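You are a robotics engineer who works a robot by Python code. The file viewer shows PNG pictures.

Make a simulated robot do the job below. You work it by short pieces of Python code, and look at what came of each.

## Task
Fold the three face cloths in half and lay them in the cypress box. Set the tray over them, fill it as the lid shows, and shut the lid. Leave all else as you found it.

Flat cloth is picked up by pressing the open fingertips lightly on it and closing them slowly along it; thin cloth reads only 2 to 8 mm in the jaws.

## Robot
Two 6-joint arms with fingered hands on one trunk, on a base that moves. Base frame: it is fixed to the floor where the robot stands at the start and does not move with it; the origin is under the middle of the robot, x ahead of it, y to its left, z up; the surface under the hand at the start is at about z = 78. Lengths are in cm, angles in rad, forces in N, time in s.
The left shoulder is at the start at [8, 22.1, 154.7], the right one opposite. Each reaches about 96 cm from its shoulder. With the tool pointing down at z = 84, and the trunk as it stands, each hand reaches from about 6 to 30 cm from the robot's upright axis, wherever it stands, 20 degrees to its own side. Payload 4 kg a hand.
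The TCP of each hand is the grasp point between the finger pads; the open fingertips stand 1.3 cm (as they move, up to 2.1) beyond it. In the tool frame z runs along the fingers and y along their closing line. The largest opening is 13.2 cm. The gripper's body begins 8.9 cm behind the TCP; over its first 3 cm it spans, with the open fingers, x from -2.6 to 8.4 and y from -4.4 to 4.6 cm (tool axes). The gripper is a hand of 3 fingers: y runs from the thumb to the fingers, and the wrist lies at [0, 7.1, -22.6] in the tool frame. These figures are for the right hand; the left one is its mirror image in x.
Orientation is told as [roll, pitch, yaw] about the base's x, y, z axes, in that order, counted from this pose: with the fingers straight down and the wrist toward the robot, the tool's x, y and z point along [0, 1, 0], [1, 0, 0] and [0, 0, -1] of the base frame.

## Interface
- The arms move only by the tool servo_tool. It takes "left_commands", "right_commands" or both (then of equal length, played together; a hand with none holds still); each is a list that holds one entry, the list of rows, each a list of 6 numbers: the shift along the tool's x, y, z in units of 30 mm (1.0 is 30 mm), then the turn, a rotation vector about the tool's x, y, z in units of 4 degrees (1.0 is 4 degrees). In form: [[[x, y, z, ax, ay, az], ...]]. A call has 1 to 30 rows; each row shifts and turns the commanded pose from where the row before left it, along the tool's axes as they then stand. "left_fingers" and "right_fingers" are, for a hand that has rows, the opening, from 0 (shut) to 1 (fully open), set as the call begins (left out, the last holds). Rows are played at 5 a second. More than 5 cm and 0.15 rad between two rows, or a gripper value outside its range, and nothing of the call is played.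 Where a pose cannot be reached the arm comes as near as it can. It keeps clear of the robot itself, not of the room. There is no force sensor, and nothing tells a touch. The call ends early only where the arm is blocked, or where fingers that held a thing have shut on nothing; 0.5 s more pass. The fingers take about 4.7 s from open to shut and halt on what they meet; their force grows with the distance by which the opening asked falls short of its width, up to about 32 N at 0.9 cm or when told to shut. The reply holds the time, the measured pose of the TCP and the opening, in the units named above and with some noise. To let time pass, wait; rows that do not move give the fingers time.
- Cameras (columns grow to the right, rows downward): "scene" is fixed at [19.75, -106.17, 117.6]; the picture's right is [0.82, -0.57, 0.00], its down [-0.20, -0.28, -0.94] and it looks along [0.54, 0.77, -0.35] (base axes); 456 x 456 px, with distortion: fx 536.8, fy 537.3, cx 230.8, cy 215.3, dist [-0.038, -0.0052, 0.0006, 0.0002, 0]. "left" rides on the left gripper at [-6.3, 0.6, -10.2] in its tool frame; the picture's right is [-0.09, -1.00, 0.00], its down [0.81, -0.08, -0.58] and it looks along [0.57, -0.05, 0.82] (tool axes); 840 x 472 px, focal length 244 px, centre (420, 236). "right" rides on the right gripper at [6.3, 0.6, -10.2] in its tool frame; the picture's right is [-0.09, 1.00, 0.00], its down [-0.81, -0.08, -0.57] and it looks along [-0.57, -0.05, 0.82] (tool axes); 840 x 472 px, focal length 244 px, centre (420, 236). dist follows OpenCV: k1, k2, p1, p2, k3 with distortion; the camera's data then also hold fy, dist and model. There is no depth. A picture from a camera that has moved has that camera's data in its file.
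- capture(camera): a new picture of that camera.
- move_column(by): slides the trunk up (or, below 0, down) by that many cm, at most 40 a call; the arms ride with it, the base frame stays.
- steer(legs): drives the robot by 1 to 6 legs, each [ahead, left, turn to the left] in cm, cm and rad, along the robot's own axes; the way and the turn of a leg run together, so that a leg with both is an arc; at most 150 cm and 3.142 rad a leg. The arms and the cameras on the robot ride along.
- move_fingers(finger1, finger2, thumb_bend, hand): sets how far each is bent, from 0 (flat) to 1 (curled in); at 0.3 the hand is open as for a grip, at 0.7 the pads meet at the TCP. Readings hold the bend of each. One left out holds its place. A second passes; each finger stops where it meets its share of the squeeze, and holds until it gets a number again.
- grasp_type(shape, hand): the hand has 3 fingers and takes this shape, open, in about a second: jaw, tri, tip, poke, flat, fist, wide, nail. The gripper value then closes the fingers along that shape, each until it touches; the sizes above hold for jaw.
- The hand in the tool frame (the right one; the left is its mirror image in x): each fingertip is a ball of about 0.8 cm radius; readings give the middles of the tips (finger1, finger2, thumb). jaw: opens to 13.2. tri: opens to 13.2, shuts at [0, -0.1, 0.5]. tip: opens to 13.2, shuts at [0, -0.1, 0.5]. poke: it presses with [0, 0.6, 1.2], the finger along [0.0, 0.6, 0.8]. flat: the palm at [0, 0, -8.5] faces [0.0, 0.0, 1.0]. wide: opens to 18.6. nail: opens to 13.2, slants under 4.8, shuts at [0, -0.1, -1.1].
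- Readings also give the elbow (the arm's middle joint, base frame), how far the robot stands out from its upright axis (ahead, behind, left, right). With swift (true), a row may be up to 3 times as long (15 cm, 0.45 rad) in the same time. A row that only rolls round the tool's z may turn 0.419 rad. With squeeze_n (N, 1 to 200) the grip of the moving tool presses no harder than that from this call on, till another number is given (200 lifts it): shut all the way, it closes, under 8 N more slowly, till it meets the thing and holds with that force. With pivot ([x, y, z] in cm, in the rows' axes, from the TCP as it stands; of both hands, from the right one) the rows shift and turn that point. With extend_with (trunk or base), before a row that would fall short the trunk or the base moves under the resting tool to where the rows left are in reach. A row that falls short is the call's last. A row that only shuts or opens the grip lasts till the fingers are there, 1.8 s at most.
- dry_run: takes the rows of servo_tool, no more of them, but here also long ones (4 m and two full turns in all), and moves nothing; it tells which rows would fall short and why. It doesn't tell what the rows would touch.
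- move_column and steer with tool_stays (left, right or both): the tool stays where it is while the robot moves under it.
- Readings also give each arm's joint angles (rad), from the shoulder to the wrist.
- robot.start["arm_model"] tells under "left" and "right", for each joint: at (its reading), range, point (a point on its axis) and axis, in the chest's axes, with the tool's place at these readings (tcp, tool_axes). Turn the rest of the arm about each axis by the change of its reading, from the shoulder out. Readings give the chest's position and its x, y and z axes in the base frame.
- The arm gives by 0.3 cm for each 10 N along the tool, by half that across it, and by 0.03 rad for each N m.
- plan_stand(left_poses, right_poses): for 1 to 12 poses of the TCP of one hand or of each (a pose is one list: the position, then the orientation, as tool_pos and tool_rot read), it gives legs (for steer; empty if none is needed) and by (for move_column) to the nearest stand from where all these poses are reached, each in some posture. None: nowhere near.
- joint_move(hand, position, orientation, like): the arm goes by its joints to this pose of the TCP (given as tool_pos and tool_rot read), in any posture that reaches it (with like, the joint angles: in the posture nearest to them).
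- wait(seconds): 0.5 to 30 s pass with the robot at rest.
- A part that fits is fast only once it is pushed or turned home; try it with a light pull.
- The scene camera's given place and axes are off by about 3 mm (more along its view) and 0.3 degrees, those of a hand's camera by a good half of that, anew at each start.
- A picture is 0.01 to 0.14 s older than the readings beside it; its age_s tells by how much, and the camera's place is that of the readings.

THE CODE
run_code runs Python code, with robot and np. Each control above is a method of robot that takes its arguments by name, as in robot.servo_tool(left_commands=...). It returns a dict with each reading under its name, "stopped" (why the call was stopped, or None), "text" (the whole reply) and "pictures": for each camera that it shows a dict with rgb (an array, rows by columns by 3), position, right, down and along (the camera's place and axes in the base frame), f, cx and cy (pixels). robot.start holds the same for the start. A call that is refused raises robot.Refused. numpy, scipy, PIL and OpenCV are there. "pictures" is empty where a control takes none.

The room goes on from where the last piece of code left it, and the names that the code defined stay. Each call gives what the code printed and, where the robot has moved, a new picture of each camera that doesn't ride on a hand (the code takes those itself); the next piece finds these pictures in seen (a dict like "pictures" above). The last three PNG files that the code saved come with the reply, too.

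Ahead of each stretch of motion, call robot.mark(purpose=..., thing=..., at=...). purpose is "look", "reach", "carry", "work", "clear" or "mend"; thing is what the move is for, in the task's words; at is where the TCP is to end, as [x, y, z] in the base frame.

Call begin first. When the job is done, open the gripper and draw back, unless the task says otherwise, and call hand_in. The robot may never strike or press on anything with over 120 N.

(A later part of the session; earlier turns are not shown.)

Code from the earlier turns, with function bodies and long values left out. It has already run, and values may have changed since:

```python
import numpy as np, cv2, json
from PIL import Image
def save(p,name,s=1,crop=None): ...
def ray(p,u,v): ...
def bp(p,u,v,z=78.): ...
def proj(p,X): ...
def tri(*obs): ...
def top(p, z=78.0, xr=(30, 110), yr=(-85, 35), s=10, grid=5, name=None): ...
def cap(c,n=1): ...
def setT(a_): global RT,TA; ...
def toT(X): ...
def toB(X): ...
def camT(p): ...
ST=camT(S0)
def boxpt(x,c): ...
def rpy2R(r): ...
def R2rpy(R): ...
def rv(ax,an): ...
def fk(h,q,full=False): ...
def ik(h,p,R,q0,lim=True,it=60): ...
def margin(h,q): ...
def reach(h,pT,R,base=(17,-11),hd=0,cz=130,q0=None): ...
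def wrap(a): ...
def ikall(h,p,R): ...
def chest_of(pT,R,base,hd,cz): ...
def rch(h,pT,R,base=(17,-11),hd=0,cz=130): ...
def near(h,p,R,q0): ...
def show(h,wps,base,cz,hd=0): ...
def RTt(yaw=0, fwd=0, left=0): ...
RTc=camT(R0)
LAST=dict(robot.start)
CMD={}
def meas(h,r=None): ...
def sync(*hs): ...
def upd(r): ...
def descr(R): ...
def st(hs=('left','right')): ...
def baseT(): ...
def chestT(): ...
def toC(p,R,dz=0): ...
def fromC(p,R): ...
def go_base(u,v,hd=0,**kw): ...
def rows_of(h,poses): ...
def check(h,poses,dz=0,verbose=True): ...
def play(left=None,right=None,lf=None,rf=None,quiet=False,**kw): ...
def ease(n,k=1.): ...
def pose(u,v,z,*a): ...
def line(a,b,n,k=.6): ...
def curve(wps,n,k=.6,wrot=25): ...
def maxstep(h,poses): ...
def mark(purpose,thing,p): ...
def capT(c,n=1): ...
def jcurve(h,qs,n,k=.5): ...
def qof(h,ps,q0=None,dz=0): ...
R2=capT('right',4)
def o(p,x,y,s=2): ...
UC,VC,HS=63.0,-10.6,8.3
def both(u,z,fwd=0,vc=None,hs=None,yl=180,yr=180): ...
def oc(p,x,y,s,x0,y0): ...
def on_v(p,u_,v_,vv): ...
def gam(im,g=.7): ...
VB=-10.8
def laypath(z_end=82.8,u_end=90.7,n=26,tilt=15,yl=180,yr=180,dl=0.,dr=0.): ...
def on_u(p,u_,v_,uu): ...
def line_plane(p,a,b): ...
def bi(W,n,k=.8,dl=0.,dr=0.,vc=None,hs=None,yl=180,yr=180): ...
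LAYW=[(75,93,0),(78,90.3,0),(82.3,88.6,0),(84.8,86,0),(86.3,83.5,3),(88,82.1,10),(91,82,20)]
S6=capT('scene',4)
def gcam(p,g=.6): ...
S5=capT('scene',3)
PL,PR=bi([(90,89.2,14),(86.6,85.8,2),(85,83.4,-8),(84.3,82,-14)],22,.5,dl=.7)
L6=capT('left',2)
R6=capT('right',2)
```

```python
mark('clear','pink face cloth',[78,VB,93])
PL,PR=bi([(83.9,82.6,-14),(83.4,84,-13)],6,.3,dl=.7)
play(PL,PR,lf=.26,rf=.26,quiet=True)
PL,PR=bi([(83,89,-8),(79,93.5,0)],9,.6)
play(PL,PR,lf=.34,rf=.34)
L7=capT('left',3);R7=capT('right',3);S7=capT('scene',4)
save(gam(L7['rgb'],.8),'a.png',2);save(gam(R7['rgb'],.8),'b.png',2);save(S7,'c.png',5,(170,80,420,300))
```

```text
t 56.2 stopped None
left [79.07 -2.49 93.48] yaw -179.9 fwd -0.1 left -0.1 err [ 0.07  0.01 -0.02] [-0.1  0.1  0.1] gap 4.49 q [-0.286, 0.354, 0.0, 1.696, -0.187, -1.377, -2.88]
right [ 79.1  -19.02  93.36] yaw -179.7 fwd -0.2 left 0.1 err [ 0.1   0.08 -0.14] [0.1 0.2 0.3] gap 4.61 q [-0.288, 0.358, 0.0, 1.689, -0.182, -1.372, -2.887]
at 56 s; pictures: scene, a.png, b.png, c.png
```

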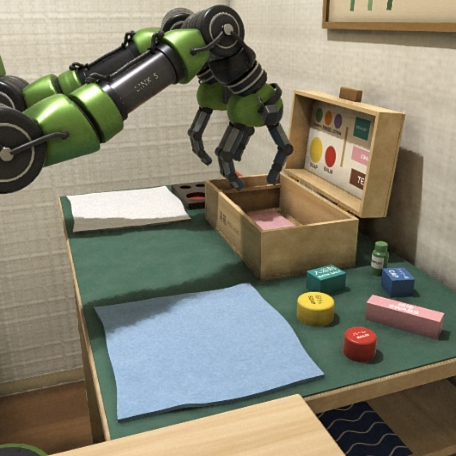

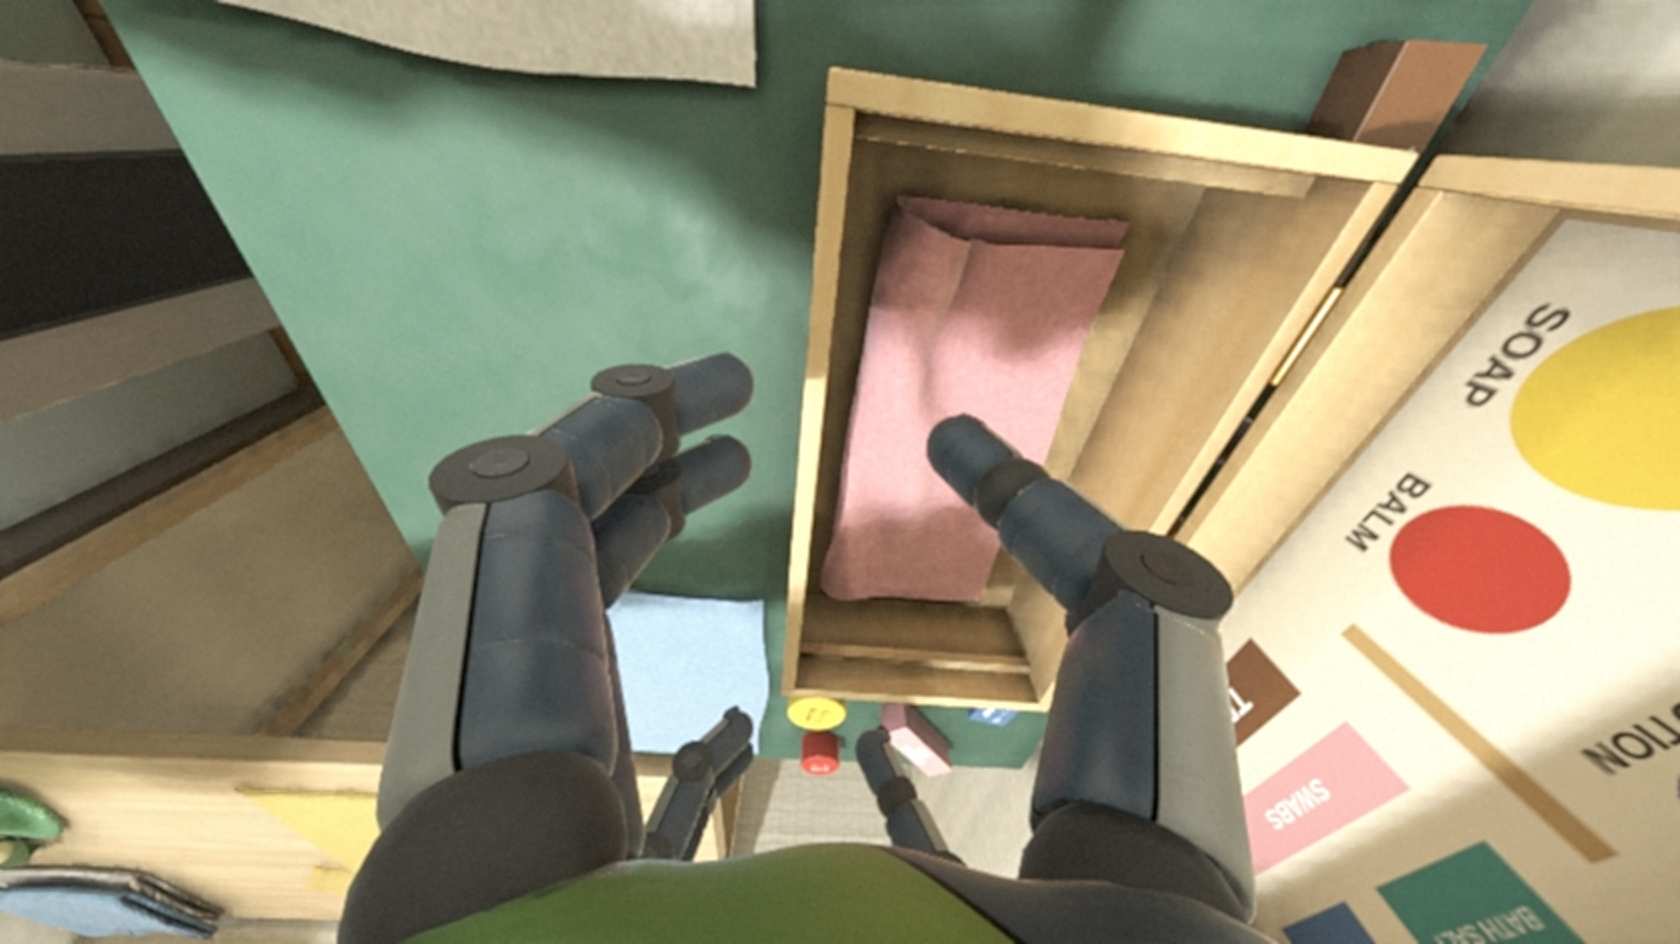

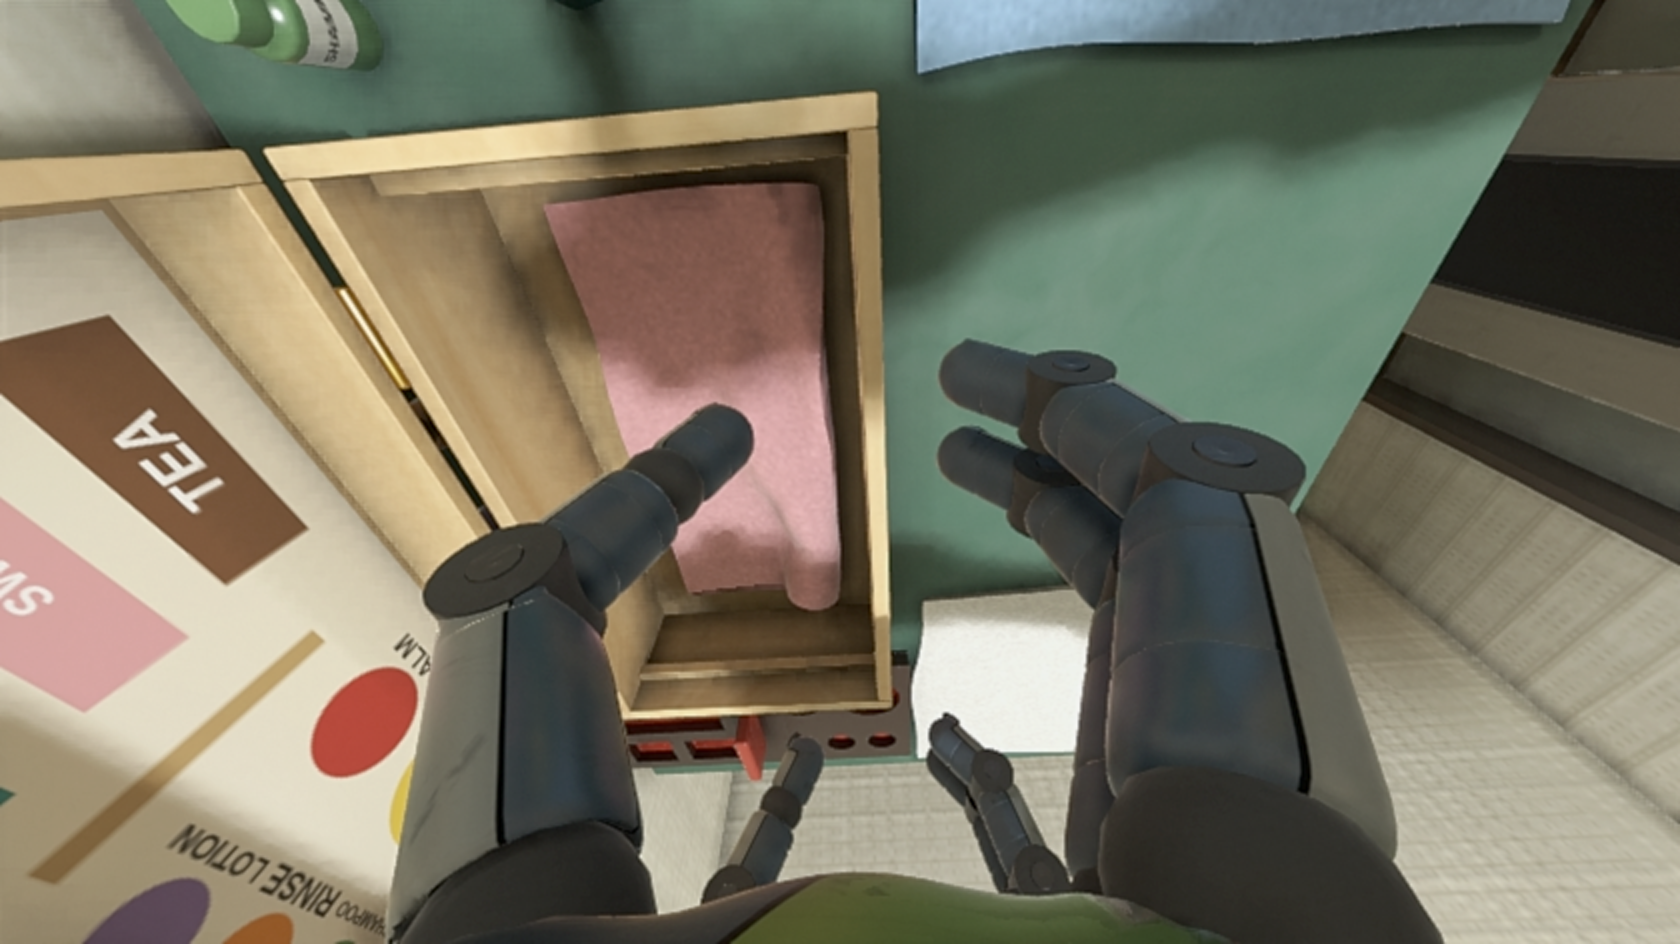

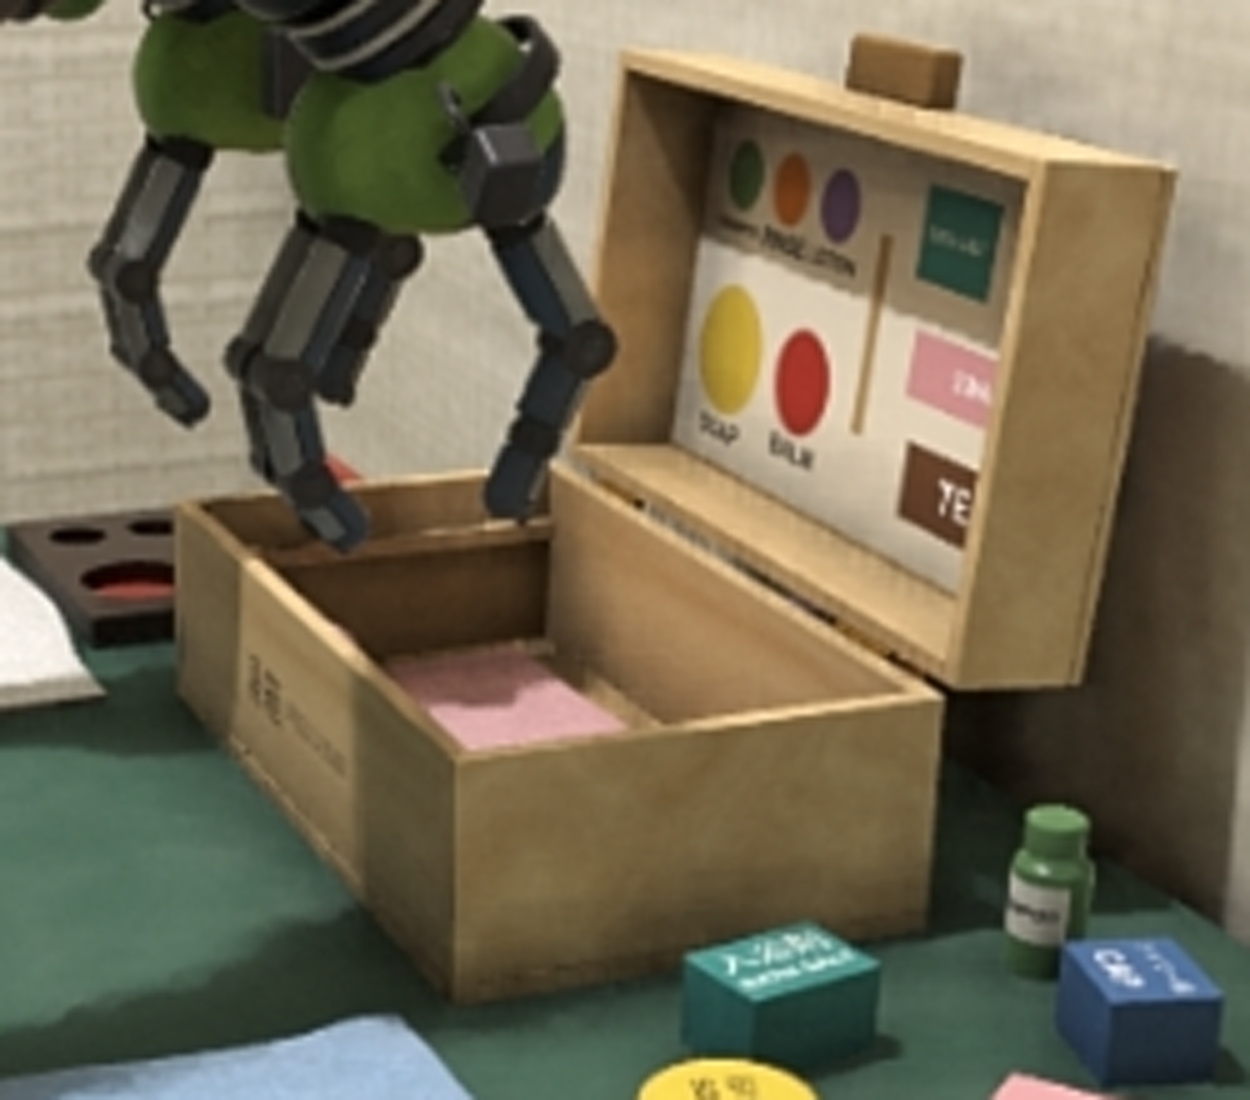

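```python
for nm,a,b in [('FL',(831,67),(893,706)),('BL',(1416,152),(624,719)),('FR',(782,693),(877,92)),('BR',(1049,712),(264,148))]:
    print(nm,tri(o(L7,*a),o(R7,*b)))
print('pink top FR',tri(o(L7,981,599),o(R7,544,205)),'top left',tri(o(L7,1123,250),o(R7,690,592)))
print('left loop',tri(o(L7,938,232),o(R7,812,609)),'right loop',tri(o(L7,835,600),o(R7,800,184)))
a=top(gcam(L7,.8),79.6,(74,98),(-28,7),28,2);b=top(gcam(R7,.8),79.6,(74,98),(-28,7),28,2)
Image.fromarray(np.vstack([a,b])).save('a.png')
```

```text
FL (array([77.94,  5.12, 86.65]), array([0.15, 0.15]))
BL (array([95.29,  4.82, 86.71]), array([0.08, 0.08]))
FR (array([ 77.46, -26.08,  86.27]), array([0.07, 0.07]))
BR (array([ 95.23, -26.35,  86.45]), array([0.03, 0.03]))
pink top FR (array([ 91.6 , -23.77,  79.41]), array([0., 0.])) top left (array([91.49,  0.56, 80.08]), array([0.01, 0.01]))
left loop (array([82.7 ,  0.77, 82.07]), array([0., 0.])) right loop (array([ 80.47, -23.64,  80.48]), array([0.2, 0.2]))
at 56 s; pictures: a.png
```

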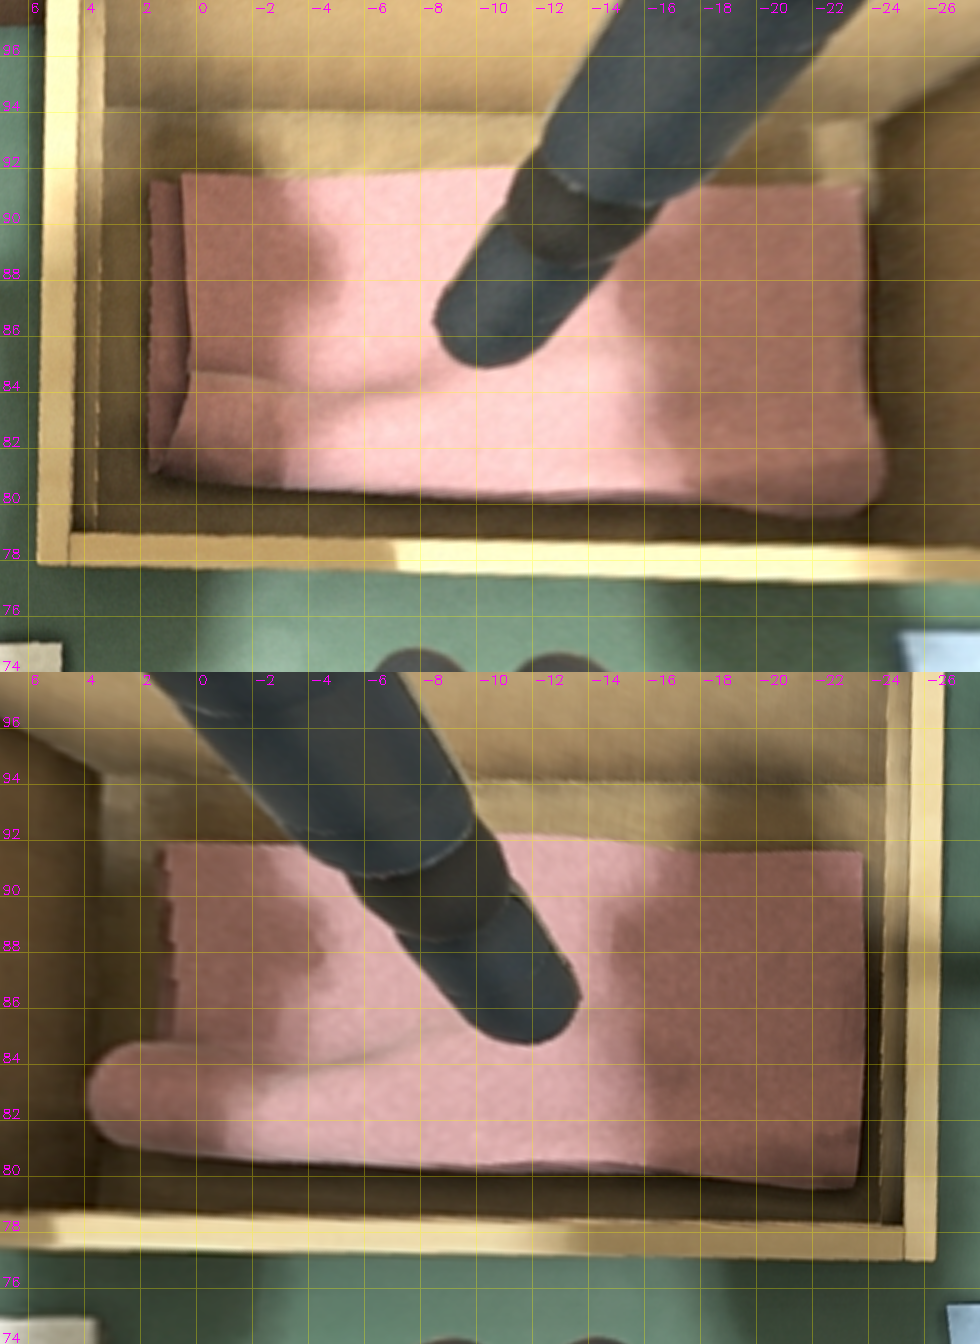

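```python
mark('reach','blue face cloth',[62,-38.7,79.4])
go_base(17.3,-28.5,0);st()
L8=capT('left',3);R8=capT('right',3)
save(L8,'a.png',2);save(R8,'b.png',2)
for yr in (180,175,170,166):
    print(yr,[np.round(margin('right',qof('right',pose(*p,yr))),2) for p in [(62,-47,79.4),(64,-47,95),(74,-37,95)]])
```

```text
base [ 17.13 -28.29   0.52] None
t 58.2 stopped None
left [ 79.13 -19.52  93.52] yaw -179.4 fwd -0.2 left -0.0 err [0. 0. 0.] [0. 0. 0.] gap 4.49 q [-0.286, 0.356, 0.0, 1.696, -0.187, -1.379, -2.88]
right [ 79.29 -36.1   93.36] yaw -179.2 fwd -0.3 left 0.2 err [0. 0. 0.] [0. 0. 0.] gap 4.61 q [-0.286, 0.356, 0.0, 1.691, -0.18, -1.374, -2.889]
180 [np.float64(-0.02), np.float64(-0.06), np.float64(0.11)]
175 [np.float64(0.1), np.float64(0.02), np.float64(0.2)]
170 [np.float64(0.22), np.float64(0.1), np.float64(0.28)]
166 [np.float64(0.31), np.float64(0.17), np.float64(0.34)]
at 58 s; pictures: scene, a.png, b.png
```

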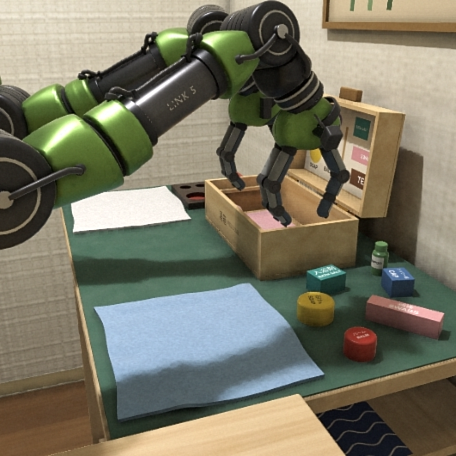

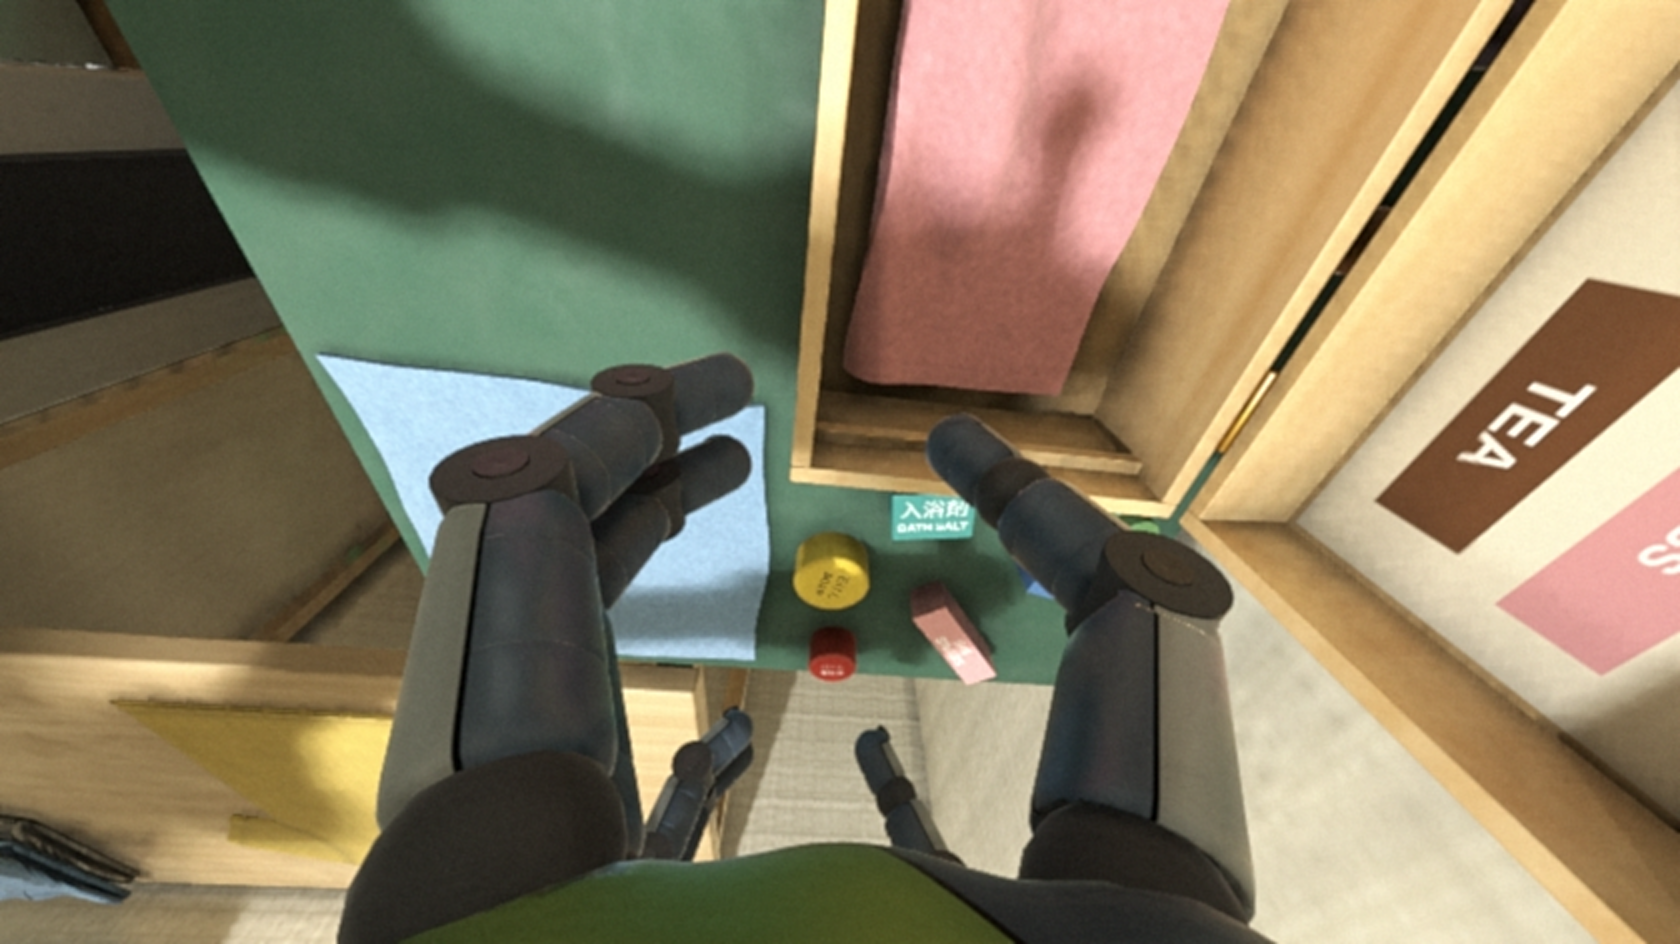

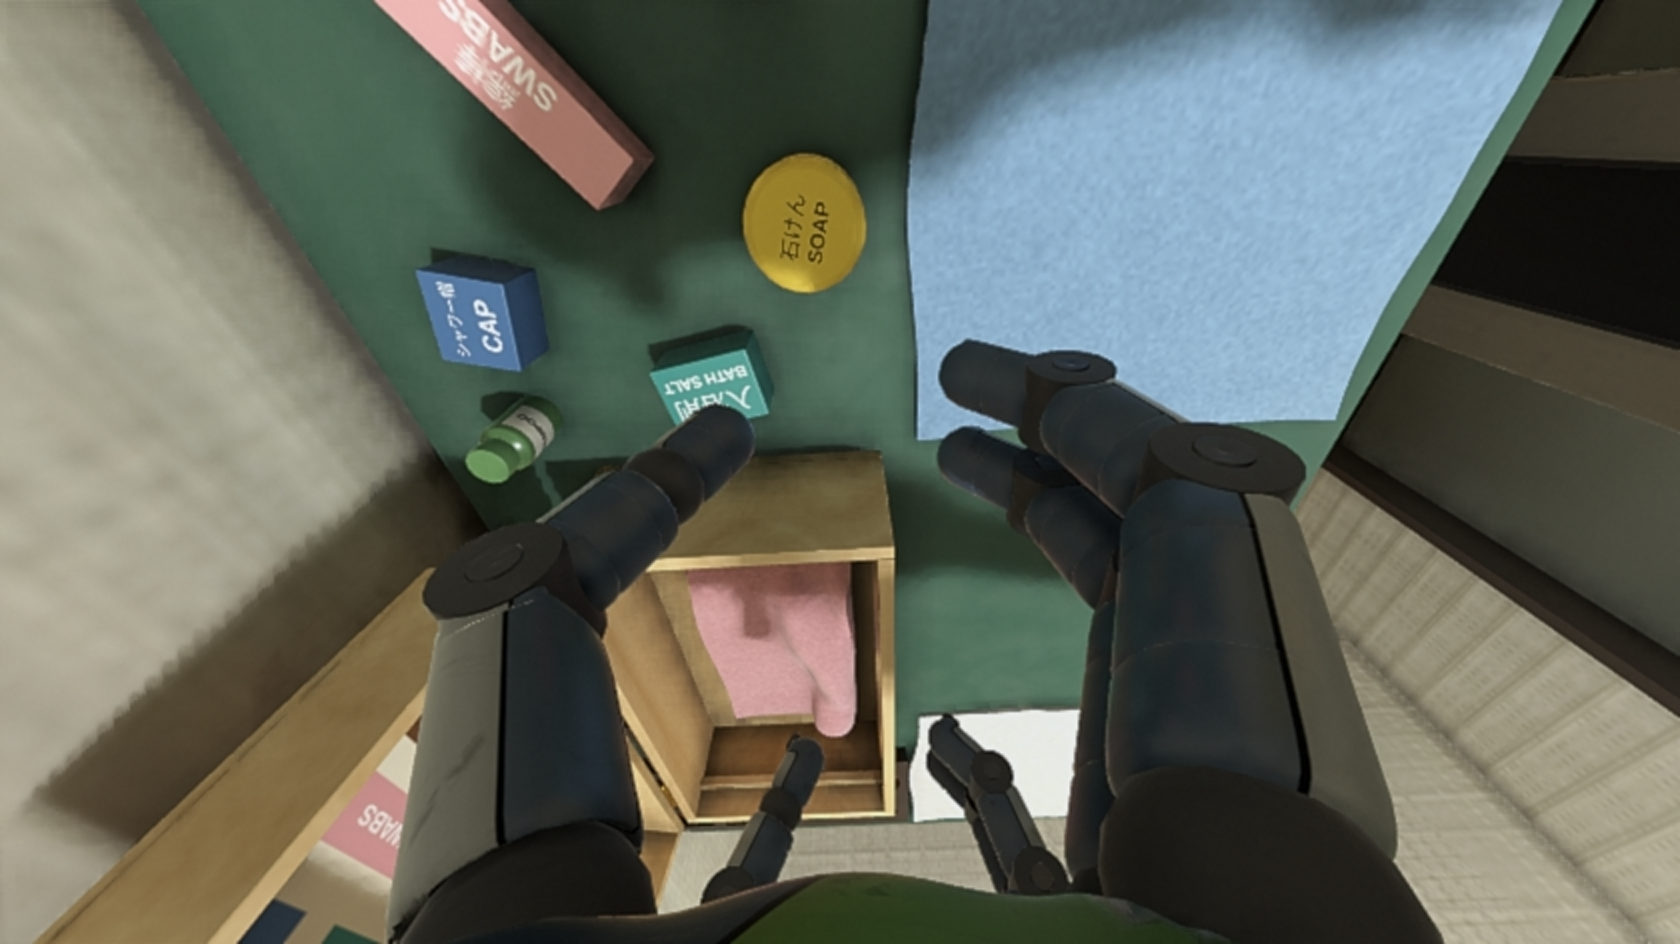

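```python
print('NL',tri(o(L8,317,354),o(R8,1335,419)),'FL',tri(o(L8,765,405),o(R8,918,440)),'FR',bp(*o(L8,755,659),78.4),bp(*o(R2,573,423),78.4),'NR',bp(*o(RTc,723,419),78.4),bp(*o(ST,355,1258,3),78.4))
VC=-38.7
mark('reach','blue face cloth',[61.9,VC,79.4])
gl=pose(62.1,VC+HS,79.42,180);gr=pose(61.8,VC-HS,79.42,172)
ml=pose(63,VC+HS,84,180);mr=pose(62.7,VC-HS,84,172)
al=pose(71,-26,91.5,180);ar=pose(71,-42.6,91.5,173)
PL=curve([CMD['left'],al,ml,gl],18,1);PR=curve([CMD['right'],ar,mr,gr],18,1)
check('left',PL);check('right',PR);print(maxstep('left',PL),maxstep('right',PR))
play(PL,PR)
La=capT('left',2);Ra=capT('right',2)
print(LAST['left_fingertips'],LAST['right_fingertips'])
a=top(La,78.4,(48,78),(-54,-22),22,2);b=top(Ra,78.4,(48,78),(-54,-22),22,2)
Image.fromarray(np.hstack([a,b])).save('a.png')
```

```text
NL (array([ 50.87, -26.18,  78.4 ]), array([0.15, 0.15])) FL (array([ 75.32, -26.7 ,  78.4 ]), array([0.11, 0.11])) FR [ 74.90524284 -51.53188858  78.4       ] [ 74.78478463 -51.26790345  78.4       ] NR [ 50.7837506  -50.76993414  78.4       ] [ 51.12076046 -50.89040609  78.4       ]
left n 18 min margin 0.13 max step 0.05 end q [-0.69  0.02  0.    1.72 -0.45 -1.19 -2.41]
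right n 18 min margin 0.11 max step 0.06 end q [-0.13 -0.22  0.    1.95 -0.21 -1.06 -2.83]
(np.float64(2.5), np.float64(0.002)) (np.float64(2.53), np.float64(0.027))
t 62.5 stopped None
left [ 62.1  -30.31  79.68] yaw -179.9 fwd -0.1 left -0.1 err [-0.    0.09  0.26] [-0.1  0.1  0.1] gap 4.56 q [-0.688, 0.012, 0.0, 1.73, -0.449, -1.201, -2.412]
right [ 61.8  -46.95  79.68] yaw 171.9 fwd 0.2 left -0.2 err [-0.    0.05  0.26] [-0.2 -0.2 -0.1] gap 4.61 q [-0.14, -0.225, 0.0, 1.963, -0.213, -1.07, -2.819]
[[-1.21, 2.96, 0.46], [1.19, 3.07, 0.52], [-0.06, -3.16, 0.41]] [[1.18, 3.07, 0.5], [-1.22, 3.09, 0.49], [-0.06, -3.24, 0.35]]
at 62 s; pictures: scene, a.png
```

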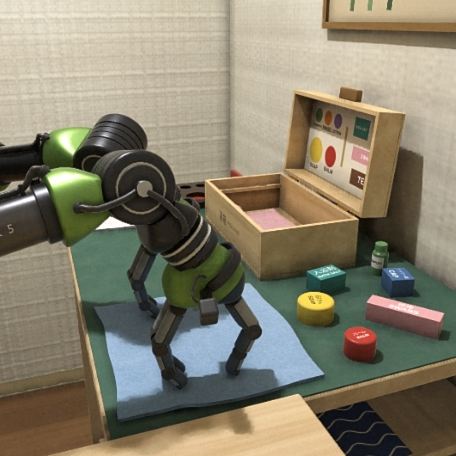

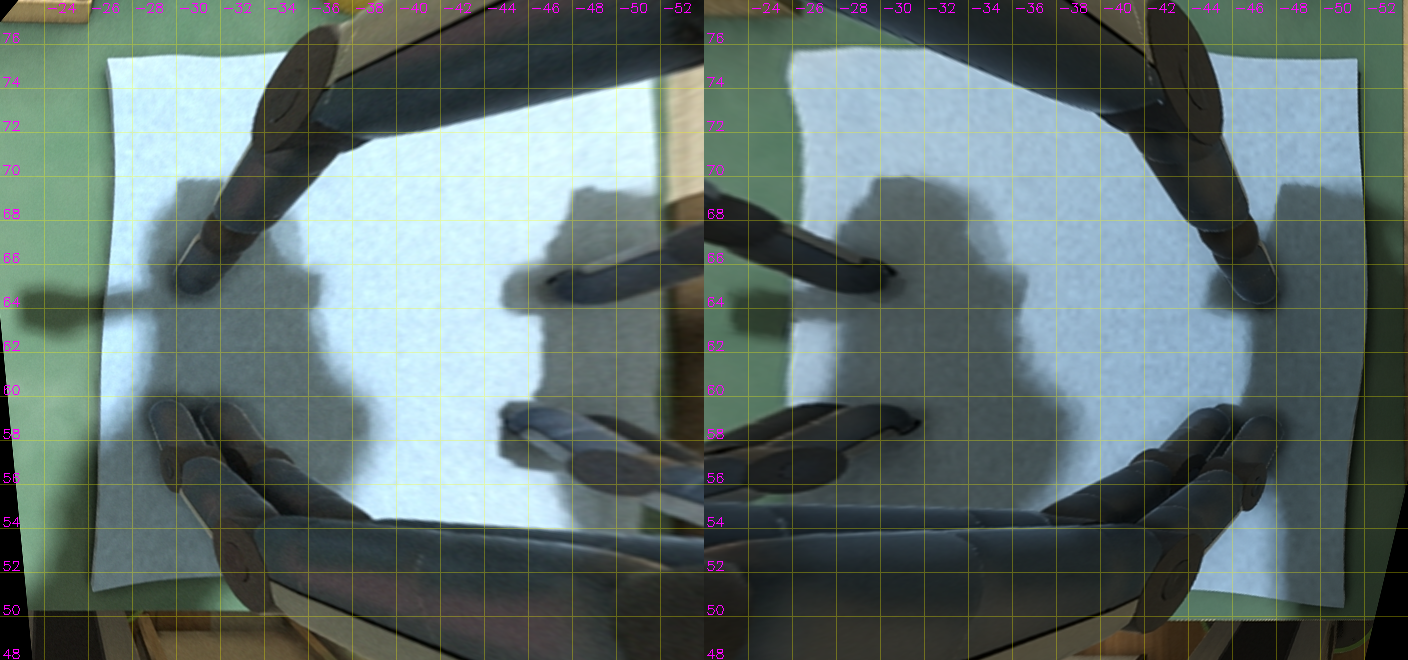

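```python
mark('work','blue face cloth (fold)',[68,-29,95])
play([CMD['left']]*9,[CMD['right']]*9,lf=0,rf=0)
print(LAST['left_fingertips'],LAST['right_fingertips'])
La=capT('left',2);Ra=capT('right',2)
save(La,'a.png',1);save(Ra,'b.png',1)
vc=baseT()[1]+.4
gl,gr=both(70,95,0,vc)
ml=pose(62.1,VC+HS,87,180);mr=pose(61.8,VC-HS,87,172)
nl=pose(63,VC+HS+1,93,180);nr=pose(62.8,VC-HS+1,93,173)
PL=curve([CMD['left'],ml,nl,gl],22,.8);PR=curve([CMD['right'],mr,nr,gr],22,.8)
check('left',PL);check('right',PR)
if min(LAST['left_finger_gap'],LAST['right_finger_gap'])>.3:
    play(PL,PR)
    S5=capT('scene',4);save(S5,'c.png',5,(80,100,320,320))
```

```text
t 66.2 stopped None
left [ 62.07 -30.33  79.52] yaw -179.9 fwd -0.2 left -0.1 err [-0.03  0.07  0.1 ] [-0.1  0.2  0.1] gap 1.49 q [-0.688, 0.012, 0.0, 1.728, -0.449, -1.199, -2.41]
right [ 61.83 -46.89  79.66] yaw 171.9 fwd 0.1 left -0.1 err [0.03 0.11 0.24] [-0.1 -0.1 -0.1] gap 0.96 q [-0.14, -0.223, 0.0, 1.963, -0.211, -1.07, -2.819]
[[-1.28, 1.44, 0.27], [1.23, 1.08, 0.32], [-0.03, -0.42, -0.19]] [[1.27, 1.51, 0.42], [-1.18, 1.49, 0.43], [-0.05, 0.39, -0.26]]
left n 22 min margin 0.15 max step 0.05 end q [-0.35  0.17  0.    2.   -0.22 -1.5  -2.86]
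right n 22 min margin 0.09 max step 0.06 end q [-0.34  0.17  0.    2.   -0.22 -1.5  -2.86]
t 71.2 stopped None
left [ 70.   -19.44  95.01] yaw -180.0 fwd -0.2 left -0.1 err [0.   0.14 0.01] [-0.1  0.2  0. ] gap 1.44 q [-0.349, 0.162, 0.0, 2.018, -0.216, -1.513, -2.861]
right [ 69.94 -35.98  95.06] yaw -180.0 fwd -0.2 left -0.2 err [-0.06  0.2   0.06] [-0.2  0.2  0. ] gap 0.62 q [-0.358, 0.162, 0.0, 2.019, -0.234, -1.52, -2.847]
at 71 s; pictures: scene, a.png, b.png, c.png
```

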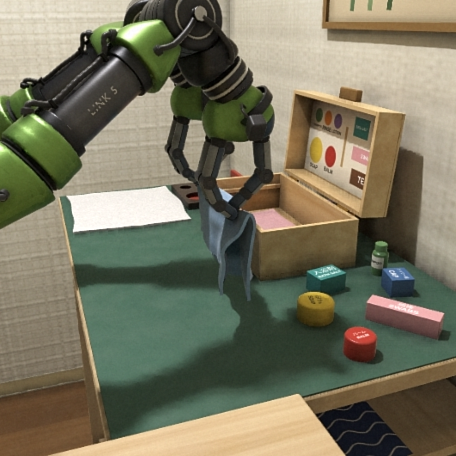

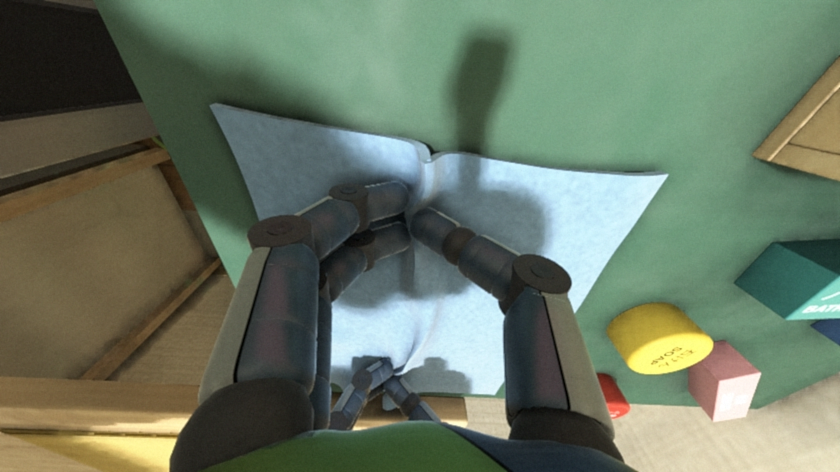

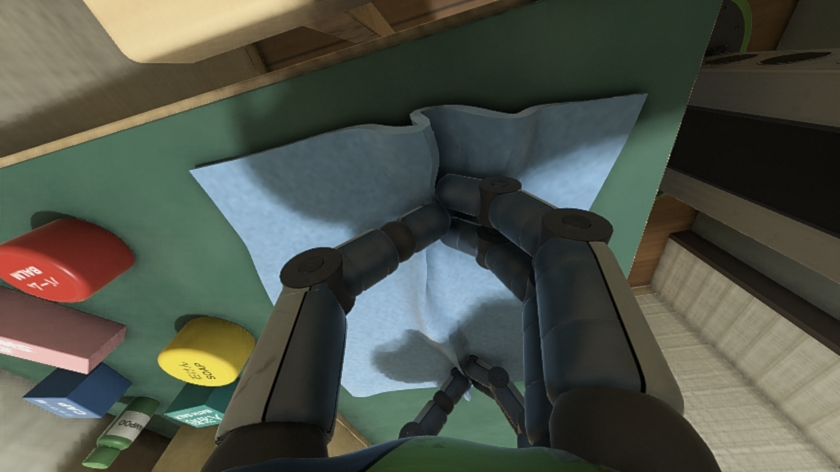

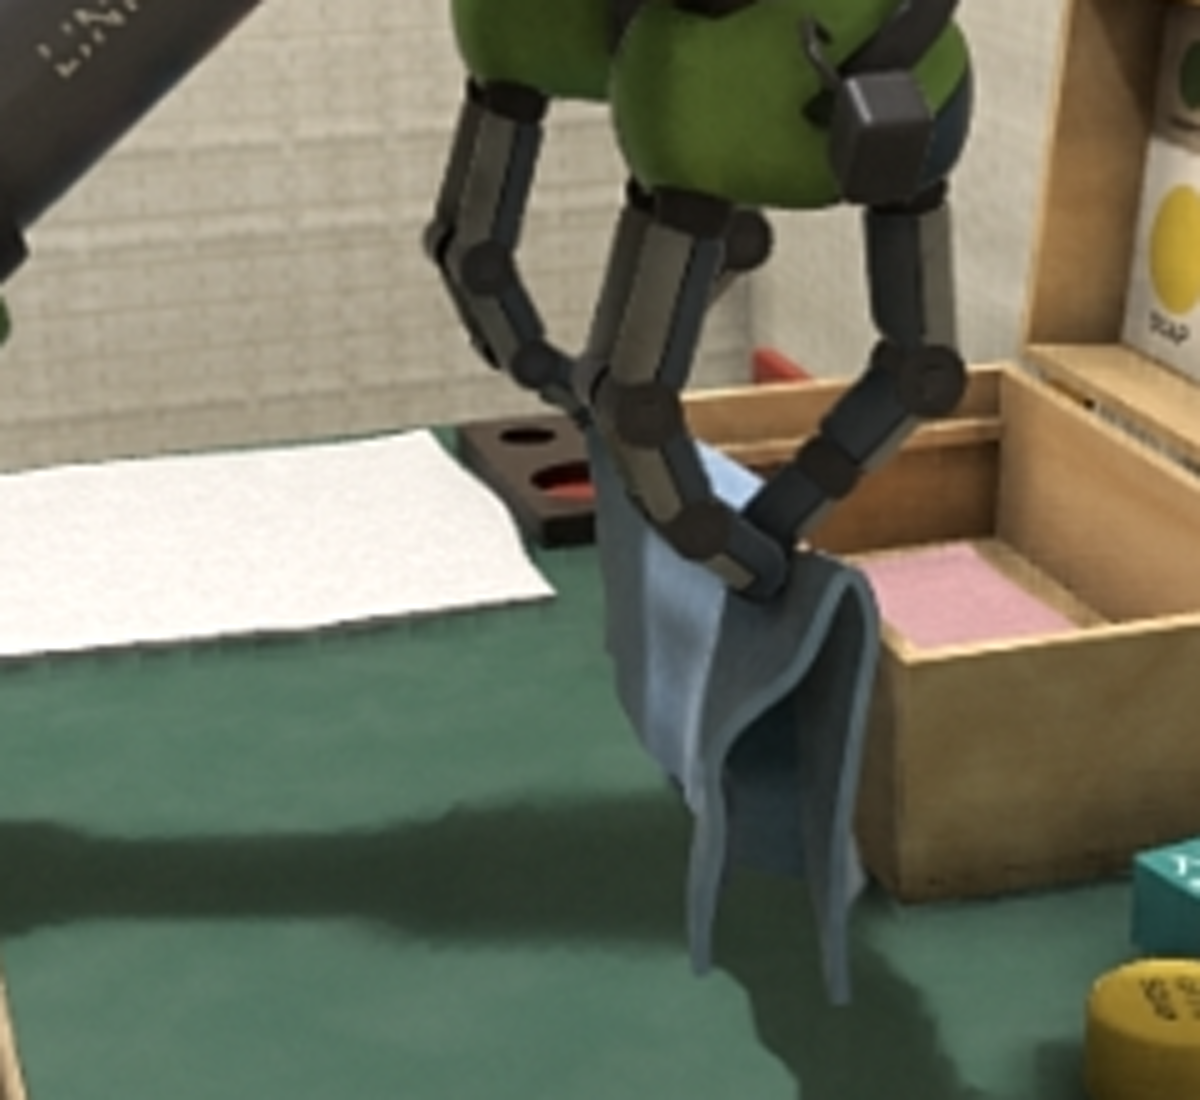

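```python
mark('carry','blue face cloth',[89.3,-10.2,82.8])
go_base(17.2,-10.6,0);st()
print(LAST['left_fingertips'],LAST['right_fingertips'])
La=capT('left',2);Ra=capT('right',2);S5=capT('scene',5)
save(La,'a.png',2);save(Ra,'b.png',2);save(S5,'c.png',7,(110,110,280,290))
```

```text
base [ 17.33 -10.84  -0.17] None
t 73.4 stopped None
left [70.29 -2.3  94.95] yaw 179.4 fwd -0.2 left -0.1 err [0. 0. 0.] [0. 0. 0.] gap 1.44 q [-0.349, 0.162, 0.0, 2.016, -0.218, -1.511, -2.861]
right [ 70.11 -18.83  95.03] yaw 179.3 fwd -0.2 left -0.3 err [0. 0. 0.] [0. 0. 0.] gap 0.62 q [-0.356, 0.164, 0.0, 2.018, -0.234, -1.518, -2.848]
[[-1.28, 1.44, 0.27], [1.23, 1.08, 0.32], [-0.03, -0.42, -0.19]] [[1.18, 1.41, 0.44], [-1.21, 1.39, 0.39], [-0.02, 0.61, -0.17]]
at 74 s; pictures: scene, a.png, b.png, c.png
```

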